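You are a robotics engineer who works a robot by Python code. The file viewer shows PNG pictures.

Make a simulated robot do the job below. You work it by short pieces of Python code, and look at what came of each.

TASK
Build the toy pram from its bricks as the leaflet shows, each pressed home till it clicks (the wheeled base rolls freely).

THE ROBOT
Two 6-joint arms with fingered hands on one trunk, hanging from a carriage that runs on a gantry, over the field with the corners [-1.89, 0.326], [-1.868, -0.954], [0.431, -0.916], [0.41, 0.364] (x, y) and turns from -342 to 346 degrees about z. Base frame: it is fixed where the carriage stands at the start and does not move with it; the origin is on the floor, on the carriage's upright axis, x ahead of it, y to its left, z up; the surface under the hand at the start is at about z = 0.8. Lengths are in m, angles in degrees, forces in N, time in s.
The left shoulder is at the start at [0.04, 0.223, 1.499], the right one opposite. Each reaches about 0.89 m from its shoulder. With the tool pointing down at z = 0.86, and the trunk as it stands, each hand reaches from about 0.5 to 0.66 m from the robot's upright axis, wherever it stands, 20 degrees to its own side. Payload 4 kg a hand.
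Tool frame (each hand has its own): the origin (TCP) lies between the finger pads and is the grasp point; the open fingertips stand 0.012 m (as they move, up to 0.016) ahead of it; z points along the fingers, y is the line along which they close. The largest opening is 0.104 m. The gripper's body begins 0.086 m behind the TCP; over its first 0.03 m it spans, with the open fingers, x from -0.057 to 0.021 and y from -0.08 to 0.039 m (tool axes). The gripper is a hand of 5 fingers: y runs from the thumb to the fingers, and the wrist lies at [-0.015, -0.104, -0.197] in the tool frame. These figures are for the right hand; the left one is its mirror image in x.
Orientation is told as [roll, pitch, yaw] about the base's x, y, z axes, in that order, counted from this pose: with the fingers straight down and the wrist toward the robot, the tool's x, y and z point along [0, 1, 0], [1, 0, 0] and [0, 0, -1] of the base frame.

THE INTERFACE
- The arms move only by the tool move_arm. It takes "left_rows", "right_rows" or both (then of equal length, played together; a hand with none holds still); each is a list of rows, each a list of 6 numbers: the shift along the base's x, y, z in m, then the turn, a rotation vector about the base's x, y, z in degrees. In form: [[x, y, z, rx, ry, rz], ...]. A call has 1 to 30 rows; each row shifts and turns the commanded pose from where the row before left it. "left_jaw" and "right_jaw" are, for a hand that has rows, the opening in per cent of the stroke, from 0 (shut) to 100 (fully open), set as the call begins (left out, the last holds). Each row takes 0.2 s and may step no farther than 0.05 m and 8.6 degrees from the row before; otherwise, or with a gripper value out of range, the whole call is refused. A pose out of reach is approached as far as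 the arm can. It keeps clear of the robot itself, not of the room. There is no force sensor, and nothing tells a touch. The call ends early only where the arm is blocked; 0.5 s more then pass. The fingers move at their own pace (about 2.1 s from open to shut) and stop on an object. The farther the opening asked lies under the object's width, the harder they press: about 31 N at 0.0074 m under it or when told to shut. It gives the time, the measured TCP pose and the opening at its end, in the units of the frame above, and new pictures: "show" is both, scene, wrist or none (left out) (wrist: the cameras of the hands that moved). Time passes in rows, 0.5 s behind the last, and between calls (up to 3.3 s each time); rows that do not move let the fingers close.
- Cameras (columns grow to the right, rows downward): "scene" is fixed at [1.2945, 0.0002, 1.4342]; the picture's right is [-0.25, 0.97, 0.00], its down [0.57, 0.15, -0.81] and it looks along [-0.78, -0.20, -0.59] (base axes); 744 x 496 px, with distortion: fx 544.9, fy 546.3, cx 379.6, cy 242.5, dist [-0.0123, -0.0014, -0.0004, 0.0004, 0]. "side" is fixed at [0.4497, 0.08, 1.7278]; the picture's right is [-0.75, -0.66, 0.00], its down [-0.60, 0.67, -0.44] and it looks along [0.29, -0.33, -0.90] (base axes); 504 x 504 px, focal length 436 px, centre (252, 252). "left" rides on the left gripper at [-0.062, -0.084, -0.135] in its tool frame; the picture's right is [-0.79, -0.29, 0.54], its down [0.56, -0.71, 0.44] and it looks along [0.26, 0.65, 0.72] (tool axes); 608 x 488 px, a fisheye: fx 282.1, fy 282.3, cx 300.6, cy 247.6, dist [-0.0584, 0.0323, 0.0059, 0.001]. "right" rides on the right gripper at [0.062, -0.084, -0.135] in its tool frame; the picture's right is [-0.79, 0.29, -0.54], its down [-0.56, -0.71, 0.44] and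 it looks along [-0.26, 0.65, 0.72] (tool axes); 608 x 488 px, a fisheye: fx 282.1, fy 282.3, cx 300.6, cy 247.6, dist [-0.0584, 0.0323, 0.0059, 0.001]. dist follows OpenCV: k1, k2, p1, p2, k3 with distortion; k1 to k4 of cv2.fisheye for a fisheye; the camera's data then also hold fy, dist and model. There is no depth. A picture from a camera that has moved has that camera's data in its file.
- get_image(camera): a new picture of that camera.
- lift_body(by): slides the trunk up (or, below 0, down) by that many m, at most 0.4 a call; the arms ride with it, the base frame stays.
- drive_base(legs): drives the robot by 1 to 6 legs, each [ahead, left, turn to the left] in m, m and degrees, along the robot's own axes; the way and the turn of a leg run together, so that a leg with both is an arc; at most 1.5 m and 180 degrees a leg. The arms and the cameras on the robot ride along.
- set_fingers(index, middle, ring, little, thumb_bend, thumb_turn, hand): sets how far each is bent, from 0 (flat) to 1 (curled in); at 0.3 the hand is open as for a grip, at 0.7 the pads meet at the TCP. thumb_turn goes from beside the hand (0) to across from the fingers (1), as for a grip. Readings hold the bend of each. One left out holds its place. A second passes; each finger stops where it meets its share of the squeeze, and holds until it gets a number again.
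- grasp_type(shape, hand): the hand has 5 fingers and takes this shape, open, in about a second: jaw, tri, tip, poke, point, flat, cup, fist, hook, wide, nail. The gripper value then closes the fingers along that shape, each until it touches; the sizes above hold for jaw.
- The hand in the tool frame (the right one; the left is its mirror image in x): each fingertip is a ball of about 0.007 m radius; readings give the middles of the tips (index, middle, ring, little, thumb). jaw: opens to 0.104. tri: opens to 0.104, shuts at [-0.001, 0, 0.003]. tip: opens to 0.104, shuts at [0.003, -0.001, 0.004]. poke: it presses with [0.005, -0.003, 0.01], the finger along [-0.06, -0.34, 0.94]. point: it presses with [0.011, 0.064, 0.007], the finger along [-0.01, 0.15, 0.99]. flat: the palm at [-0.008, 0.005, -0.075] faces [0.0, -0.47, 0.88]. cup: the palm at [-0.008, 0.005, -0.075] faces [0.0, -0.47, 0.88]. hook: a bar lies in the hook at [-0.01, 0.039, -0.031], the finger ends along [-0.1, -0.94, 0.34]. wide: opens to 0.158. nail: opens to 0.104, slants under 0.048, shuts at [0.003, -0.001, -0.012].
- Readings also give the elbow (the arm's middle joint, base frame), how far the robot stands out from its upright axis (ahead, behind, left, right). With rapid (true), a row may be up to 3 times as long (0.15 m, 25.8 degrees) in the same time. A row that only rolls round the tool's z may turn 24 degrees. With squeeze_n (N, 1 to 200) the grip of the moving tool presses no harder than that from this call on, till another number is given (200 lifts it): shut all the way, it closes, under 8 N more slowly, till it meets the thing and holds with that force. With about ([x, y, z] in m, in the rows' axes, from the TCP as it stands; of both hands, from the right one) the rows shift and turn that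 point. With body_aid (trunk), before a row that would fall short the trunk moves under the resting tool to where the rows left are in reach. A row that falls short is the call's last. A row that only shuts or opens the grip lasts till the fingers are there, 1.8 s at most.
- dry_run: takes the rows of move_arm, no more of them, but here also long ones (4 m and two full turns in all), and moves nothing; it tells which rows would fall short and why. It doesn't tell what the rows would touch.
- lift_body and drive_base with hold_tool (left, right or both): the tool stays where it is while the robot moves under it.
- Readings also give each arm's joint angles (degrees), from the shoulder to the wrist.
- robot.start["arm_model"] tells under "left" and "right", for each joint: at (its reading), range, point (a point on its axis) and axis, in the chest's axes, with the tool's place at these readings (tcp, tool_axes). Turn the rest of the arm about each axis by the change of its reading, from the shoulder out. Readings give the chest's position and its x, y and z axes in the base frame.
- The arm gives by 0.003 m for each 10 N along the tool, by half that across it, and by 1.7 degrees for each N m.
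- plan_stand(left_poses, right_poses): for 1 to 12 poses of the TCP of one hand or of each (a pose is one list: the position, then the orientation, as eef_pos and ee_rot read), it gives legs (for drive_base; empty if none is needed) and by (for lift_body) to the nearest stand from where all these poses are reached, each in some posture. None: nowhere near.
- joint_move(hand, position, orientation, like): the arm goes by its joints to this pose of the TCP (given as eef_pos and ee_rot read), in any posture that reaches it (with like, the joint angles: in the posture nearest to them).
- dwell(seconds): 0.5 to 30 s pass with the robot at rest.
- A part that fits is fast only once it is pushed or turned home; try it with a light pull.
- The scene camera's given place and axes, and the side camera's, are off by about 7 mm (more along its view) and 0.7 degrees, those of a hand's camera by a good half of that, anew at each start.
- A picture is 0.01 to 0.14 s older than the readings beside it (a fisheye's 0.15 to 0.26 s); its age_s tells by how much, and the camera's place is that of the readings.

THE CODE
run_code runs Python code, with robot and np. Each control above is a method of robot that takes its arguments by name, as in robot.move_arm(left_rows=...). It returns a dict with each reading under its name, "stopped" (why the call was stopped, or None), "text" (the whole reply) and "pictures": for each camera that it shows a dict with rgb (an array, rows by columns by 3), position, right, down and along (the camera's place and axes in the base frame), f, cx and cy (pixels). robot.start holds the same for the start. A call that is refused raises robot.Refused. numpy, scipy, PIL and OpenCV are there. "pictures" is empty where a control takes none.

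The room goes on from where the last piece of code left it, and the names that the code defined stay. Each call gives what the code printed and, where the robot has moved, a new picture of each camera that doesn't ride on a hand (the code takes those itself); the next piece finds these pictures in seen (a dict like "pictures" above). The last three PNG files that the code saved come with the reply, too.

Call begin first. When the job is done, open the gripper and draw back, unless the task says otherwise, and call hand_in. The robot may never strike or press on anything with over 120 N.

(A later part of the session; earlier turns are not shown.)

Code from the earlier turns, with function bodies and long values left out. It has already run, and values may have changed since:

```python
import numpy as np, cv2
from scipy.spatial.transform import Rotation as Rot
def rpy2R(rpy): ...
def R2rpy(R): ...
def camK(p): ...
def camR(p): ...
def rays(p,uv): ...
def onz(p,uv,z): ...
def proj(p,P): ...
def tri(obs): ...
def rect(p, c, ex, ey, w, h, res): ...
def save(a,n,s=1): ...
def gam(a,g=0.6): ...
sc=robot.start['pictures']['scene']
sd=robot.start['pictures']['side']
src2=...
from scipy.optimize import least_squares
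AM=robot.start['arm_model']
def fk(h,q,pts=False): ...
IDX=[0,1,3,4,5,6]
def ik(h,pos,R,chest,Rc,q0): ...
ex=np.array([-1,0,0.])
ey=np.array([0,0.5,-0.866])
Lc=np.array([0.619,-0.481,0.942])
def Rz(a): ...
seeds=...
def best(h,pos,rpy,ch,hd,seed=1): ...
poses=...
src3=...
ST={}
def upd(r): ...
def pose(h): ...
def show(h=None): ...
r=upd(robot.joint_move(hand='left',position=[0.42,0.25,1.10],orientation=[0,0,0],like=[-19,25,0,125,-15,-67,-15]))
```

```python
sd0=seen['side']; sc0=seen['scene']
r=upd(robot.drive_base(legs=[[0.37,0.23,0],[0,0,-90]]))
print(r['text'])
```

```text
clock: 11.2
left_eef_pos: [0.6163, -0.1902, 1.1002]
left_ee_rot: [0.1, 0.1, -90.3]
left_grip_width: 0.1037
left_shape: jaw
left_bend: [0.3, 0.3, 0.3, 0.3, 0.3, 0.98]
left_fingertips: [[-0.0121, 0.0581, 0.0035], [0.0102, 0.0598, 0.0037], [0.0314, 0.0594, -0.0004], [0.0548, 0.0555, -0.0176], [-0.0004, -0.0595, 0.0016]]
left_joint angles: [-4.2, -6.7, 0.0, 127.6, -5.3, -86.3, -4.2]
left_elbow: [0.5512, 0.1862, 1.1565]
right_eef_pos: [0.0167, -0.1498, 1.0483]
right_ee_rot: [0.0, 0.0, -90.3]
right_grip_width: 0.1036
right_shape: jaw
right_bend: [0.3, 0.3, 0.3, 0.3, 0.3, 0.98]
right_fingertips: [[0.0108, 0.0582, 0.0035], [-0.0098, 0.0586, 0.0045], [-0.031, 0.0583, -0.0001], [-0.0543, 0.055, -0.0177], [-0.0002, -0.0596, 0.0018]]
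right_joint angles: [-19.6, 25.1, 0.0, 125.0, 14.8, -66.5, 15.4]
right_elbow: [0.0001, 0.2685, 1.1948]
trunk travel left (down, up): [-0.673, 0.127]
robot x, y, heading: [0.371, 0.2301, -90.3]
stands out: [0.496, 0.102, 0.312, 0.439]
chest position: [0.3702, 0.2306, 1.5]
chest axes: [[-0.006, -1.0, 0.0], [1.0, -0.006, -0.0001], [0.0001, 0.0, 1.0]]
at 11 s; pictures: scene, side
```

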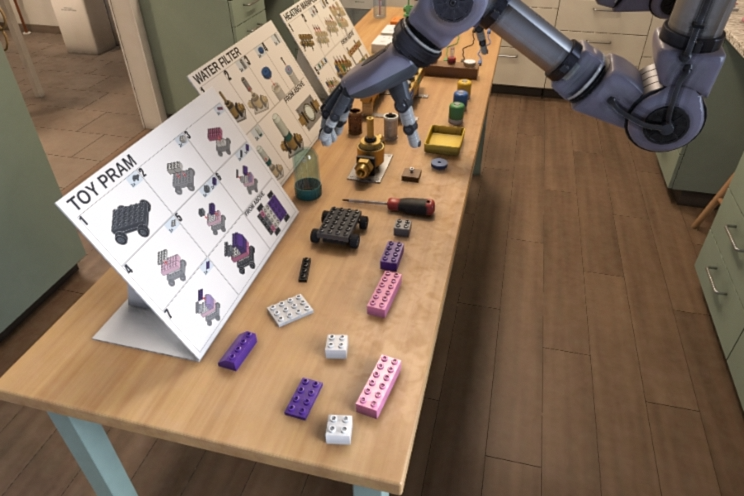

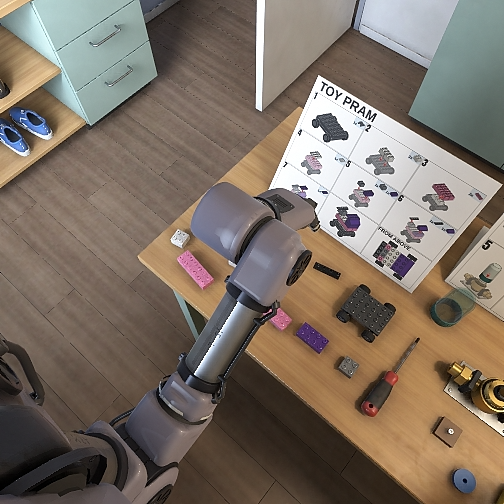

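```python
src4 = r'''
CMD={}
def sync(h=None):
    for x in ([h] if h else ['left','right']): CMD[x]=pose(x)
def mkrows(h,pos,R,step,rstep,n=None):
    p0,Ra=CMD[h]; d=np.array(pos,float)-p0; rv=Rot.from_matrix(R@Ra.T).as_rotvec(degrees=True)
    m=max(1,int(np.ceil(max(np.linalg.norm(d)/step,np.linalg.norm(rv)/rstep)-1e-9)))
    if n: m=n
    return [list(map(float,np.r_[d/m,rv/m]))]*m
def go(h,pos=None,rpy=None,d=None,jaw=None,step=0.03,rstep=7,hold=0,R=None,dry=False,**kw):
    p0,Ra=CMD[h]
    pos=p0.copy() if pos is None else np.array(pos,float)
    if d is not None: pos=pos+np.array(d,float)
    if R is None: R=Ra if rpy is None else rpy2R(rpy)
    rows=mkrows(h,pos,R,step,rstep)+[[0.]*6]*hold
    if dry:
        r=robot.dry_run(**{h+'_rows':rows[:30]}); print(r['text']); return r
    while rows:
        a={h+'_rows':rows[:30]}; rows=rows[30:]
        if jaw is not None: a[h+'_jaw']=float(jaw)
        r=upd(robot.move_arm(**a,**kw))
        bad=[l for l in r['text'].split('\n') if 'out of reach' in l or 'short' in l or 'blocked' in l]
        if bad or r['stopped']:
            print('!!',bad); sync(h); raise RuntimeError('move fell short')
    CMD[h]=(pos,R)
    return r
def err(h):
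    p,R=pose(h); return ((p-CMD[h][0])*1000).round(1),Rot.from_matrix(R@CMD[h][1].T).as_rotvec(degrees=True).round(2)
PICS=[]
def snap(h):
    p=dict(robot.get_image(camera=h)['pictures'][h]); p['cam']=h
    if h in('left','right'):
        p['tcp']=pose(h); p['tips']=np.array(ST[h+'_fingertips']); p['cmd']=CMD[h]
    PICS.append(p); p['id']=len(PICS)-1; return p
'''
open('lib4.py','w').write(src4); exec(src4)
sync()
go('left',[0.62,-0.34,0.98],[0,0,-90],hold=2); print(err('left')); show('left')
p1=snap('left'); save(p1['rgb'],'a.png',2)
go('left',[0.76,-0.34,0.98],[0,0,-90],hold=2); print(err('left')); show('left')
p2=snap('left'); save(p2['rgb'],'b.png',2)
```

```text
(array([ 0.5, -0.1, -0.2]), array([ 0.1, -0. , -0.3]))
left [0.6205, -0.3401, 0.9798] [0.0, 0.1, -90.3] w 0.1037 jaw q [14.5, -2.3, 0.0, 81.6, -2.7, -59.2, 0.4]
chest [0.3702, 0.2305, 1.5] [0.371, 0.2302, -90.3] t 13.3
(array([ 1.8, -1. ,  1.2]), array([ 0.1, -0.2,  0.1]))
left [0.7618, -0.341, 0.9812] [0.2, 0.1, -89.9] w 0.1037 jaw q [16.0, 16.2, 0.0, 77.0, 17.7, -56.7, -3.8]
chest [0.3702, 0.2306, 1.4999] [0.371, 0.2301, -90.3] t 14.8
at 15 s; pictures: scene, side, a.png, b.png
```

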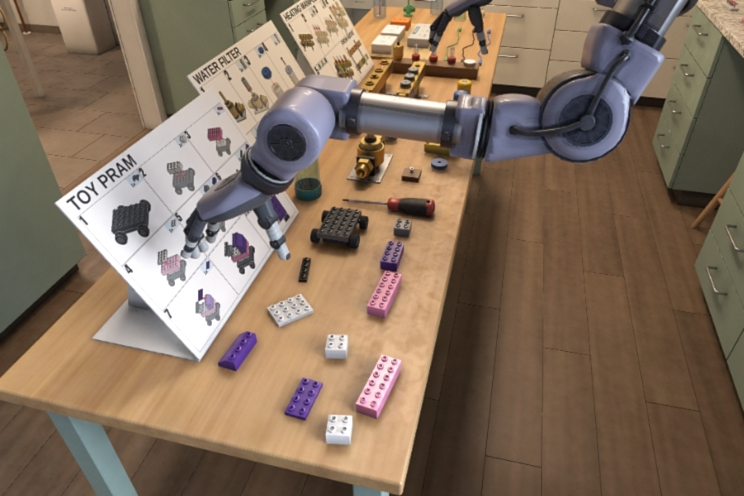

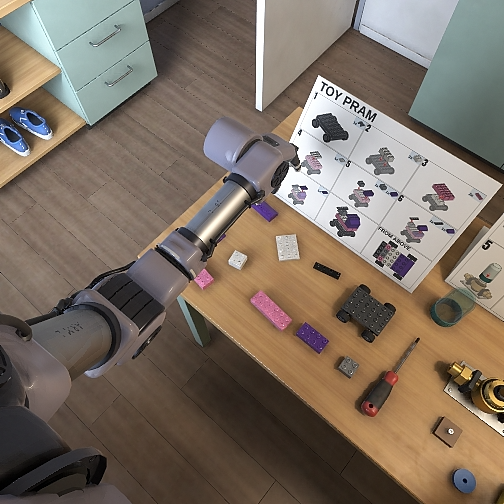

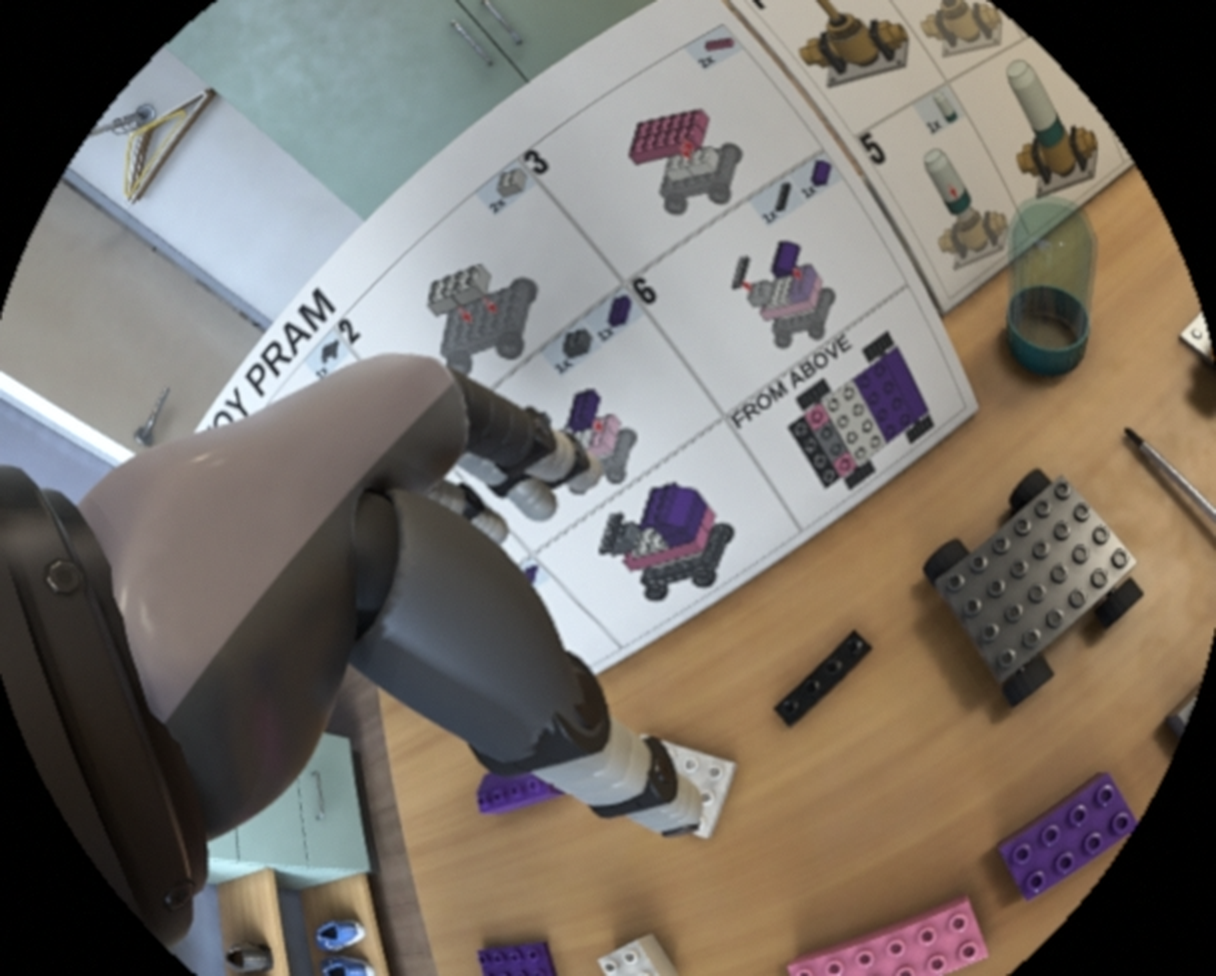

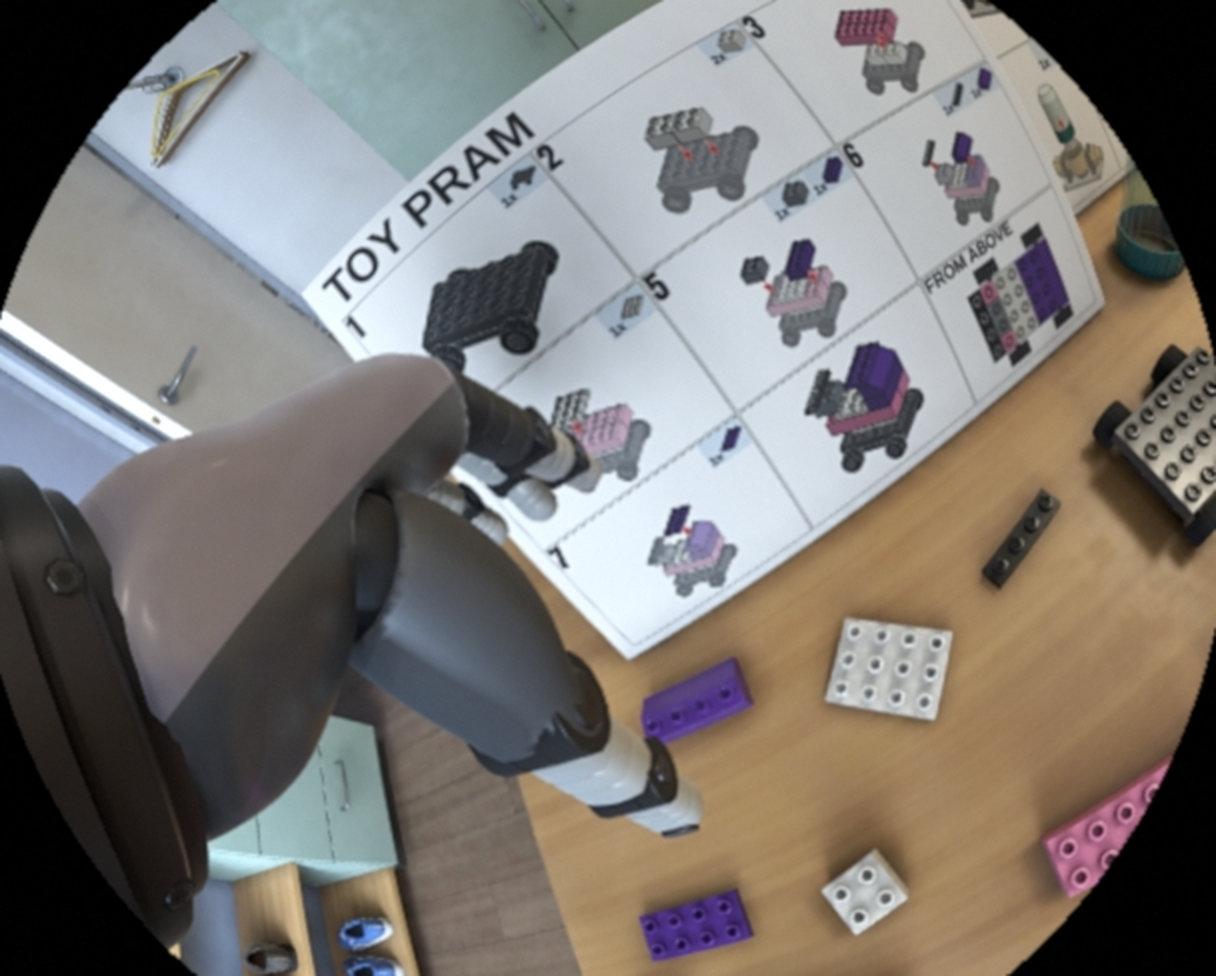

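```python
save(rect(p1,Lc+np.array([-0.07,0,0]),ex,ey,0.30,0.30,0.00022),'a.png')
save(rect(p2,Lc+np.array([0.07,0,0]),ex,ey,0.30,0.30,0.00022),'b.png')
r=upd(robot.dwell(seconds=1)); print(err('left')); show('left')
```

```text
(array([ 1.7, -0.9,  1. ]), array([ 0.1, -0.3,  0.2]))
left [0.7617, -0.3409, 0.981] [0.3, 0.1, -89.8] w 0.1037 jaw q [16.0, 16.1, 0.0, 77.1, 17.6, -56.6, -3.7]
chest [0.3703, 0.2305, 1.5] [0.371, 0.2301, -90.3] t 15.8
at 16 s; pictures: scene, side, a.png, b.png
```

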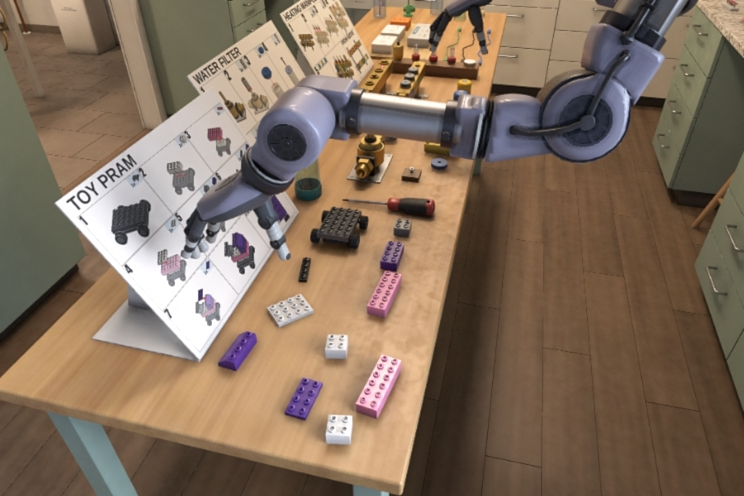

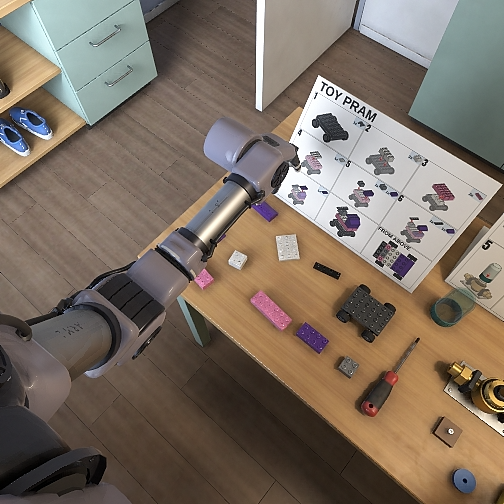

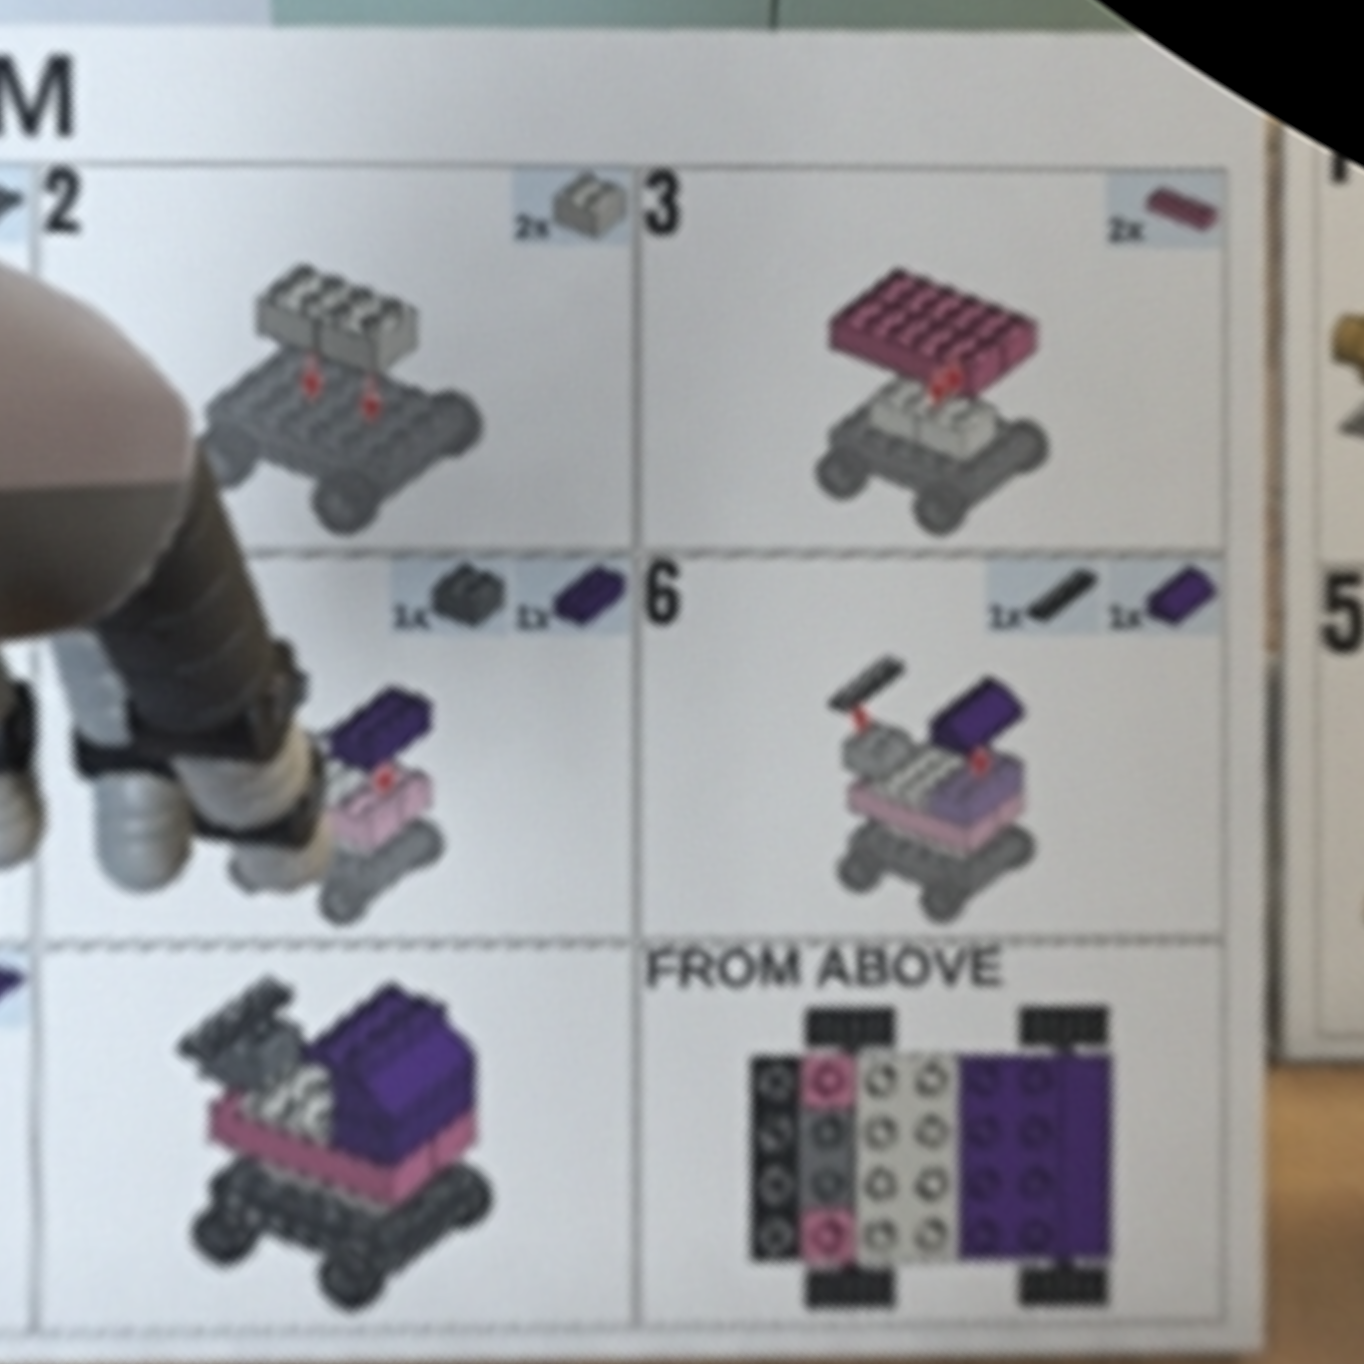

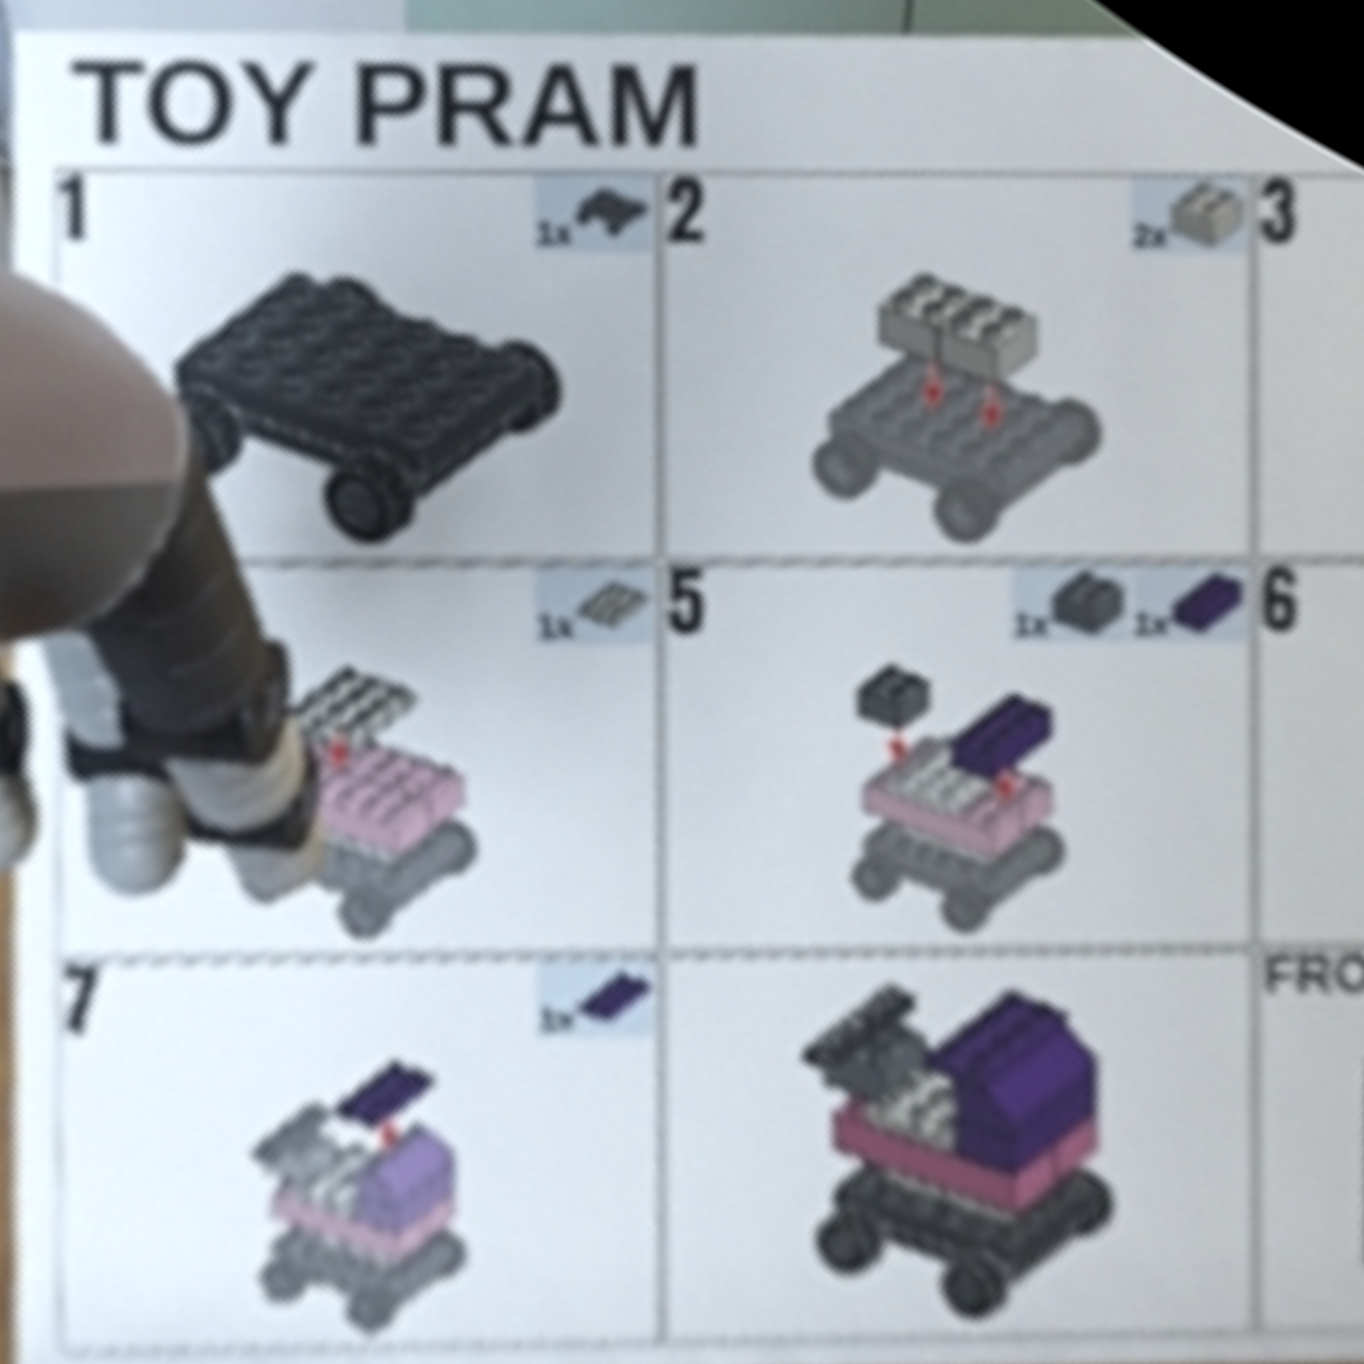

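```python
go('left',[0.70,-0.25,1.10],[0,0,-90])
go('right',[0.17,-0.20,1.12],[0,0,-90])
r=upd(robot.lift_body(by=-0.10)); sync(); show()
def chk(h,pos,rpy,ch=None,hd=None):
    ch=np.array(ST['chest position'] if ch is None else ch); Rc=np.array(ST['chest axes']).T if hd is None else Rz(hd)
    q,e,m=ik(h,pos,rpy2R(rpy),ch,Rc,seeds[h][1 if h=='left' else 0]); return q.round(0),round(e,4),round(m)
for ch in ([0.37,0.23,1.40],[0.30,0.20,1.40],[0.26,0.2,1.40]):
    print(ch)
    for p in ([0.43,-0.3,0.86],[0.46,-0.3,0.88],[0.51,-0.3,0.9]):
        print('  L',p,chk('left',p,[0,0,-90],ch,-90))
    for rr in ([0,0,0],[0,-30,0],[0,-45,0],[0,0,-45],[0,-30,-30]):
        print('  R',rr,chk('right',[0.40,-0.3,0.88],rr,ch,-90))
```

```text
!! ["right hand out of reach, approached as far as the arm can: row 5 (row 5: the arm would meet the robot's body; short by 0.015 m and 0.0 degrees)"]
Traceback (most recent call last):
  File "code9", line 3, in <module>
    go('right',[0.17,-0.20,1.12],[0,0,-90])
    ~~^^^^^^^^^^^^^^^^^^^^^^^^^^^^^^^^^^^^^
RuntimeError: move fell short
at 19 s; pictures: scene, side
```

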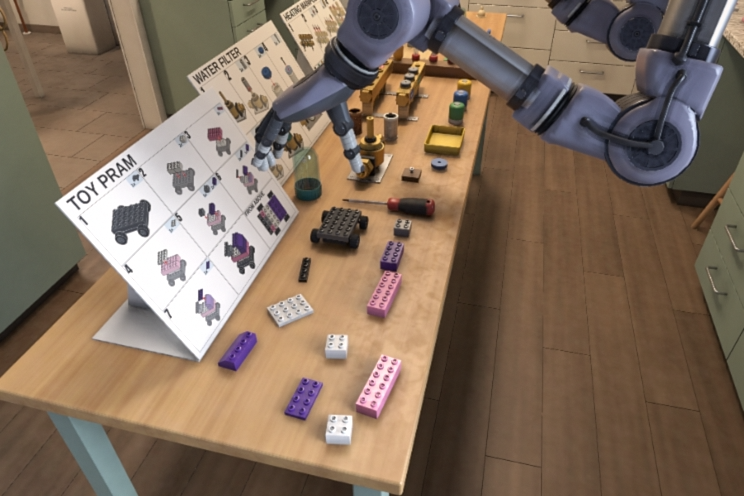

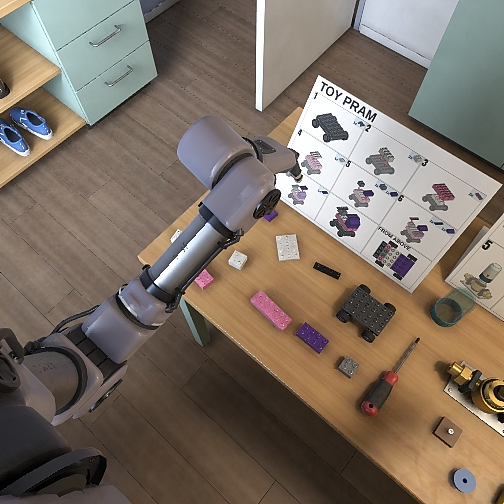

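```python
show(); print(ST['right_elbow'],ST['left_elbow'])
def chk(h,pos,rpy,ch=None,hd=None):
    ch=np.array(ST['chest position'] if ch is None else ch); Rc=np.array(ST['chest axes']).T if hd is None else Rz(hd)
    q,e,m=ik(h,pos,rpy2R(rpy),ch,Rc,seeds[h][1 if h=='left' else 0]); 
    el=fk(h,q,True)[2][3]
    return q.round(0),round(e,4),round(m),el.round(3)
for ch in ([0.37,0.23,1.40],[0.30,0.25,1.40],[0.26,0.25,1.40]):
    print(ch)
    for p in ([0.43,-0.3,0.86],[0.46,-0.3,0.88],[0.51,-0.3,0.9]):
        print('  L',p,chk('left',p,[0,0,-90],ch,-90))
    for rr in ([0,0,0],[0,-30,0],[0,-45,0],[0,0,-45],[0,-30,-30]):
        print('  R',rr,chk('right',[0.40,-0.3,0.88],rr,ch,-90))
```

```text
left [0.7001, -0.2496, 1.0972] [0.3, 0.1, -89.8] w 0.1037 jaw q [2.4, 15.5, 0.0, 116.8, 12.4, -81.6, 7.3]
right [0.1338, -0.1884, 1.1032] [-0.1, 0.0, -90.3] w 0.1036 jaw q [-3.5, -11.8, 0.0, 127.4, -9.0, -86.3, -7.2]
chest [0.37, 0.2306, 1.4999] [0.3709, 0.2302, -90.3] t 18.9
[0.2191, 0.1814, 1.1617] [0.685, 0.1487, 1.1699]
[0.37, 0.23, 1.4]
  L [0.43, -0.3, 0.86] (array([ 11., -23.,   0.,  75., -21., -51.,   4.]), np.float64(0.0258), 0, array([ 0.129,  0.089, -0.305]))
  L [0.46, -0.3, 0.88] (array([  9., -23.,   0.,  82., -22., -56.,   2.]), np.float64(0.0133), 0, array([ 0.121,  0.089, -0.308]))
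  L [0.51, -0.3, 0.9] (array([  8., -20.,   0.,  89., -20., -61.,   0.]), np.float64(0.0), 3, array([ 0.115,  0.104, -0.315]))
  R [0, 0, 0] (array([ 32., -21.,   0.,  56.,  18., -83., -81.]), np.float64(0.0), 2, array([ 0.234, -0.097, -0.256]))
  R [0, -30, 0] (array([ 33.,  -9.,   0.,  47.,  61., -81., -96.]), np.float64(0.0), 14, array([ 0.253, -0.17 , -0.267]))
  R [0, -45, 0] (array([  43.,   -4.,    0.,   22.,   81.,  -81., -115.]), np.float64(0.0086), 19, array([ 0.296, -0.197, -0.23 ]))
  R [0, 0, -45] (array([ 20., -23.,   0.,  71.,   9., -66., -45.]), np.float64(0.0302), 0, array([ 0.174, -0.089, -0.288]))
  R [0, -30, -30] (array([ 12., -15.,   0.,  78.,  49., -60., -75.]), np.float64(0.0), 8, array([ 0.138, -0.136, -0.32 ]))
[0.3, 0.25, 1.4]
  L [0.43, -0.3, 0.86] (array([ 11., -19.,   0.,  77., -21., -52.,   5.]), np.float64(0.0), 4, array([ 0.134,  0.114, -0.314]))
  L [0.46, -0.3, 0.88] (array([ 11., -16.,   0.,  83., -17., -58.,   2.]), np.float64(0.0), 7, array([ 0.134,  0.131, -0.319]))
  L [0.51, -0.3, 0.9] (array([ 11.,  -9.,   0.,  89.,  -9., -63.,   0.]), np.float64(0.0), 14, array([ 0.136,  0.168, -0.327]))
  R [0, 0, 0] (array([ 60., -23.,   0.,   2.,  32., -56., -87.]), np.float64(0.0094), 0, array([ 0.33 , -0.089, -0.131]))
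  R [0, -30, 0] (array([  48.,  -14.,    0.,   20.,   62.,  -68., -105.]), np.float64(0.0054), 9, array([ 0.307, -0.139, -0.202]))
  R [0, -45, 0] (array([  44.,  -11.,    0.,   21.,   77.,  -72., -113.]), np.float64(0.0243), 12, array([ 0.296, -0.159, -0.222]))
  R [0, 0, -45] (array([ 32., -23.,   0.,  48.,  17., -57., -45.]), np.float64(0.0575), 0, array([ 0.235, -0.089, -0.252]))
  R [0, -30, -30] (array([ 18., -21.,   0.,  67.,  44., -54., -77.]), np.float64(0.0), 2, array([ 0.167, -0.098, -0.296]))
[0.26, 0.25, 1.4]
  L [0.43, -0.3, 0.86] (array([ 11., -14.,   0.,  80., -15., -54.,   3.]), np.float64(0.0), 9, array([ 0.134,  0.142, -0.322]))
  L [0.46, -0.3, 0.88] (array([ 11., -10.,   0.,  85., -11., -59.,   1.]), np.float64(0.0), 13, array([ 0.134,  0.163, -0.327]))
  L [0.51, -0.3, 0.9] (array([ 11.,  -3.,   0.,  90.,  -3., -64.,   0.]), np.float64(0.0), 20, array([ 0.136,  0.204, -0.331]))
  R [0, 0, 0] (array([ 58., -23.,   0.,   5.,  37., -55., -90.]), np.float64(0.0345), 0, array([ 0.325, -0.089, -0.141]))
  R [0, -30, 0] (array([  48.,  -18.,    0.,   20.,   60.,  -64., -104.]), np.float64(0.0122), 5, array([ 0.302, -0.118, -0.199]))
  R [0, -45, 0] (array([  44.,  -14.,    0.,   21.,   76.,  -68., -113.]), np.float64(0.0298), 9, array([ 0.293, -0.138, -0.219]))
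  R [0, 0, -45] (array([ 57., -23.,   0.,   2.,  35., -36., -56.]), np.float64(0.0681), 0, array([ 0.321, -0.089, -0.148]))
  R [0, -30, -30] (array([ 21., -23.,   0.,  59.,  47., -50., -81.]), np.float64(0.0093), 0, array([ 0.184, -0.089, -0.284]))
at 19 s; pictures: none, as the robot has not moved
```

```python
go('right',[0.08,-0.17,1.12],[0,0,-90])
r=upd(robot.lift_body(by=-0.08)); sync(); show()
views=[([0.76,-0.25,0.93],[0,0,-90]),([0.80,-0.27,0.89],[0,0,-90]),([0.74,-0.30,0.90],[0,0,-130]),([0.72,-0.28,0.92],[0,0,-165]),
([0.76,-0.25,0.92],[15,15,-110]),([0.78,-0.27,0.91],[-15,-15,-90]),([0.78,-0.28,0.90],[0,0,-45]),([0.80,-0.25,0.92],[0,0,-5]),([0.78,-0.25,0.93],[-15,15,-40]),([0.70,-0.28,0.90],[0,0,-90]),([0.62,-0.30,0.90],[0,0,-90]),([0.56,-0.32,0.90],[0,0,-110])]
for p,rr in views: print(p,rr,chk('left',p,rr))
```

```text
left [0.7012, -0.2493, 1.0181] [0.3, 0.1, -89.8] w 0.1037 jaw q [2.5, 15.6, 0.0, 116.9, 12.5, -81.7, 7.4]
right [0.0776, -0.1696, 1.0398] [0.0, 0.0, -89.8] w 0.1036 jaw q [-7.5, 7.5, 0.0, 133.5, 5.7, -88.7, 4.7]
chest [0.3689, 0.2322, 1.42] [0.371, 0.2301, -90.3] t 21.3
[0.76, -0.25, 0.93] [0, 0, -90] (array([ -2.,  23.,   0., 101.,  20., -62.,   5.]), np.float64(0.0), 43, array([ 0.062,  0.358, -0.317]))
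[0.8, -0.27, 0.89] [0, 0, -90] (array([  3.,  25.,   0.,  88.,  25., -54.,  -1.]), np.float64(0.0), 48, array([ 0.087,  0.368, -0.31 ]))
[0.74, -0.3, 0.9] [0, 0, -130] (array([ 15.,  24.,   0.,  79.,  49., -69., -48.]), np.float64(0.0), 46, array([ 0.153,  0.361, -0.296]))
[0.72, -0.28, 0.92] [0, 0, -165] (array([ 23.,  24.,   0.,  73.,  58., -91., -79.]), np.float64(0.0), 24, array([ 0.192,  0.361, -0.278]))
[0.76, -0.25, 0.92] [15, 15, -110] (array([  7.,  15.,   0.,  95.,  11., -77., -25.]), np.float64(0.0), 38, array([ 0.111,  0.313, -0.326]))
[0.78, -0.27, 0.91] [-15, -15, -90] (array([ -5.,  33.,   0.,  92.,  52., -35.,  -6.]), np.float64(0.0), 52, array([ 0.044,  0.409, -0.291]))
[0.78, -0.28, 0.9] [0, 0, -45] (array([  8.,  10.,   0.,  83., -17., -66.,  50.]), np.float64(0.0), 33, array([ 0.118,  0.283, -0.331]))
[0.8, -0.25, 0.92] [0, 0, -5] (array([ 14.,   8.,   0.,  79., -29., -88.,  83.]), np.float64(0.0), 27, array([ 0.15 ,  0.269, -0.324]))
[0.78, -0.25, 0.93] [-15, 15, -40] (array([  3.,  23.,   0.,  97.,  12., -76.,  60.]), np.float64(0.0), 39, array([ 0.085,  0.356, -0.315]))
[0.7, -0.28, 0.9] [0, 0, -90] (array([  4.,  10.,   0.,  94.,  10., -61.,   1.]), np.float64(0.0), 33, array([ 0.095,  0.284, -0.336]))
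[0.62, -0.3, 0.9] [0, 0, -90] (array([  8.,  -3.,   0.,  90.,  -3., -61.,   0.]), np.float64(0.0), 20, array([ 0.116,  0.207, -0.337]))
[0.56, -0.32, 0.9] [0, 0, -110] (array([ 13.,  -6.,   0.,  86.,   7., -64., -21.]), np.float64(0.0), 17, array([ 0.145,  0.188, -0.327]))
at 21 s; pictures: scene, side
```

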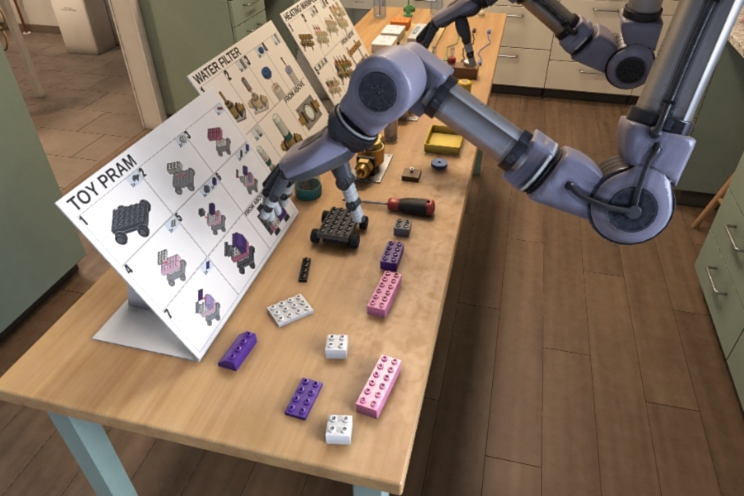

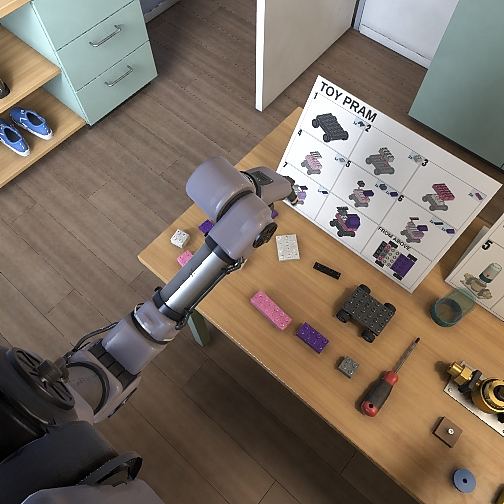

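```python
upd(robot.grasp_type(shape='tri',hand='left'))
print(ST['left_fingertips'])
CAL=[]
for i,(p,rr) in enumerate(views):
    go('left',p,rr,jaw=35,hold=3)
    CAL.append(snap('left')); print(i,err('left'))
print(ST['left_fingertips'],ST['left_grip_width'])
def mont(ims,nc):
    while len(ims)%nc: ims=ims+[np.zeros_like(ims[0])]
    return np.vstack([np.hstack(ims[i:i+nc]) for i in range(0,len(ims),nc)])
save(mont([p['rgb'] for p in CAL[:6]],3),'a.png'); save(mont([p['rgb'] for p in CAL[6:]],3),'b.png')
```

```text
[[-0.0121, 0.0581, 0.0035], [0.0102, 0.0598, 0.0037], [0.0259, -0.0082, -0.052], [0.0422, -0.0099, -0.0565], [-0.0004, -0.0595, 0.0016]]
0 (array([-0.2,  0.2,  0.8]), array([ 0.1,  0.3, -0.3]))
1 (array([1.4, 1.1, 0.5]), array([ 0.1,  0.3, -0.3]))
2 (array([-0.8,  0.4,  1.1]), array([ 0.28,  0.02, -0.3 ]))
3 (array([-0.4,  0.1, -0.9]), array([ 0.05,  0.22, -0.1 ]))
4 (array([-0.3, -0.9, -0.5]), array([ 0.29,  0.2 , -0.32]))
5 (array([-1.2,  0.4, -1.4]), array([ 0.1, -0. ,  0. ]))
6 (array([-0.3, -2.3,  0.3]), array([-0.28,  0.  , -0.  ]))
7 (array([-1.6, -0.2, -0.3]), array([-0.12, -0.19, -0.5 ]))
8 (array([-0.4, -2.7,  0.7]), array([-0.34, -0.1 , -0.15]))
9 (array([ 0. , -2.6, -0.4]), array([-0.2,  0. , -0.2]))
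10 (array([ 0. , -2.8, -0.4]), array([-0.2,  0.1, -0.2]))
11 (array([-1.7, -2.8, -0.5]), array([-0.44,  0.27, -0.2 ]))
[[-0.0088, 0.0249, 0.0044], [0.0094, 0.0253, 0.0036], [0.0257, -0.0069, -0.0557], [0.043, -0.0099, -0.0616], [-0.001, -0.0256, 0.0033]] 0.0344
at 45 s; pictures: scene, side, a.png, b.png
```

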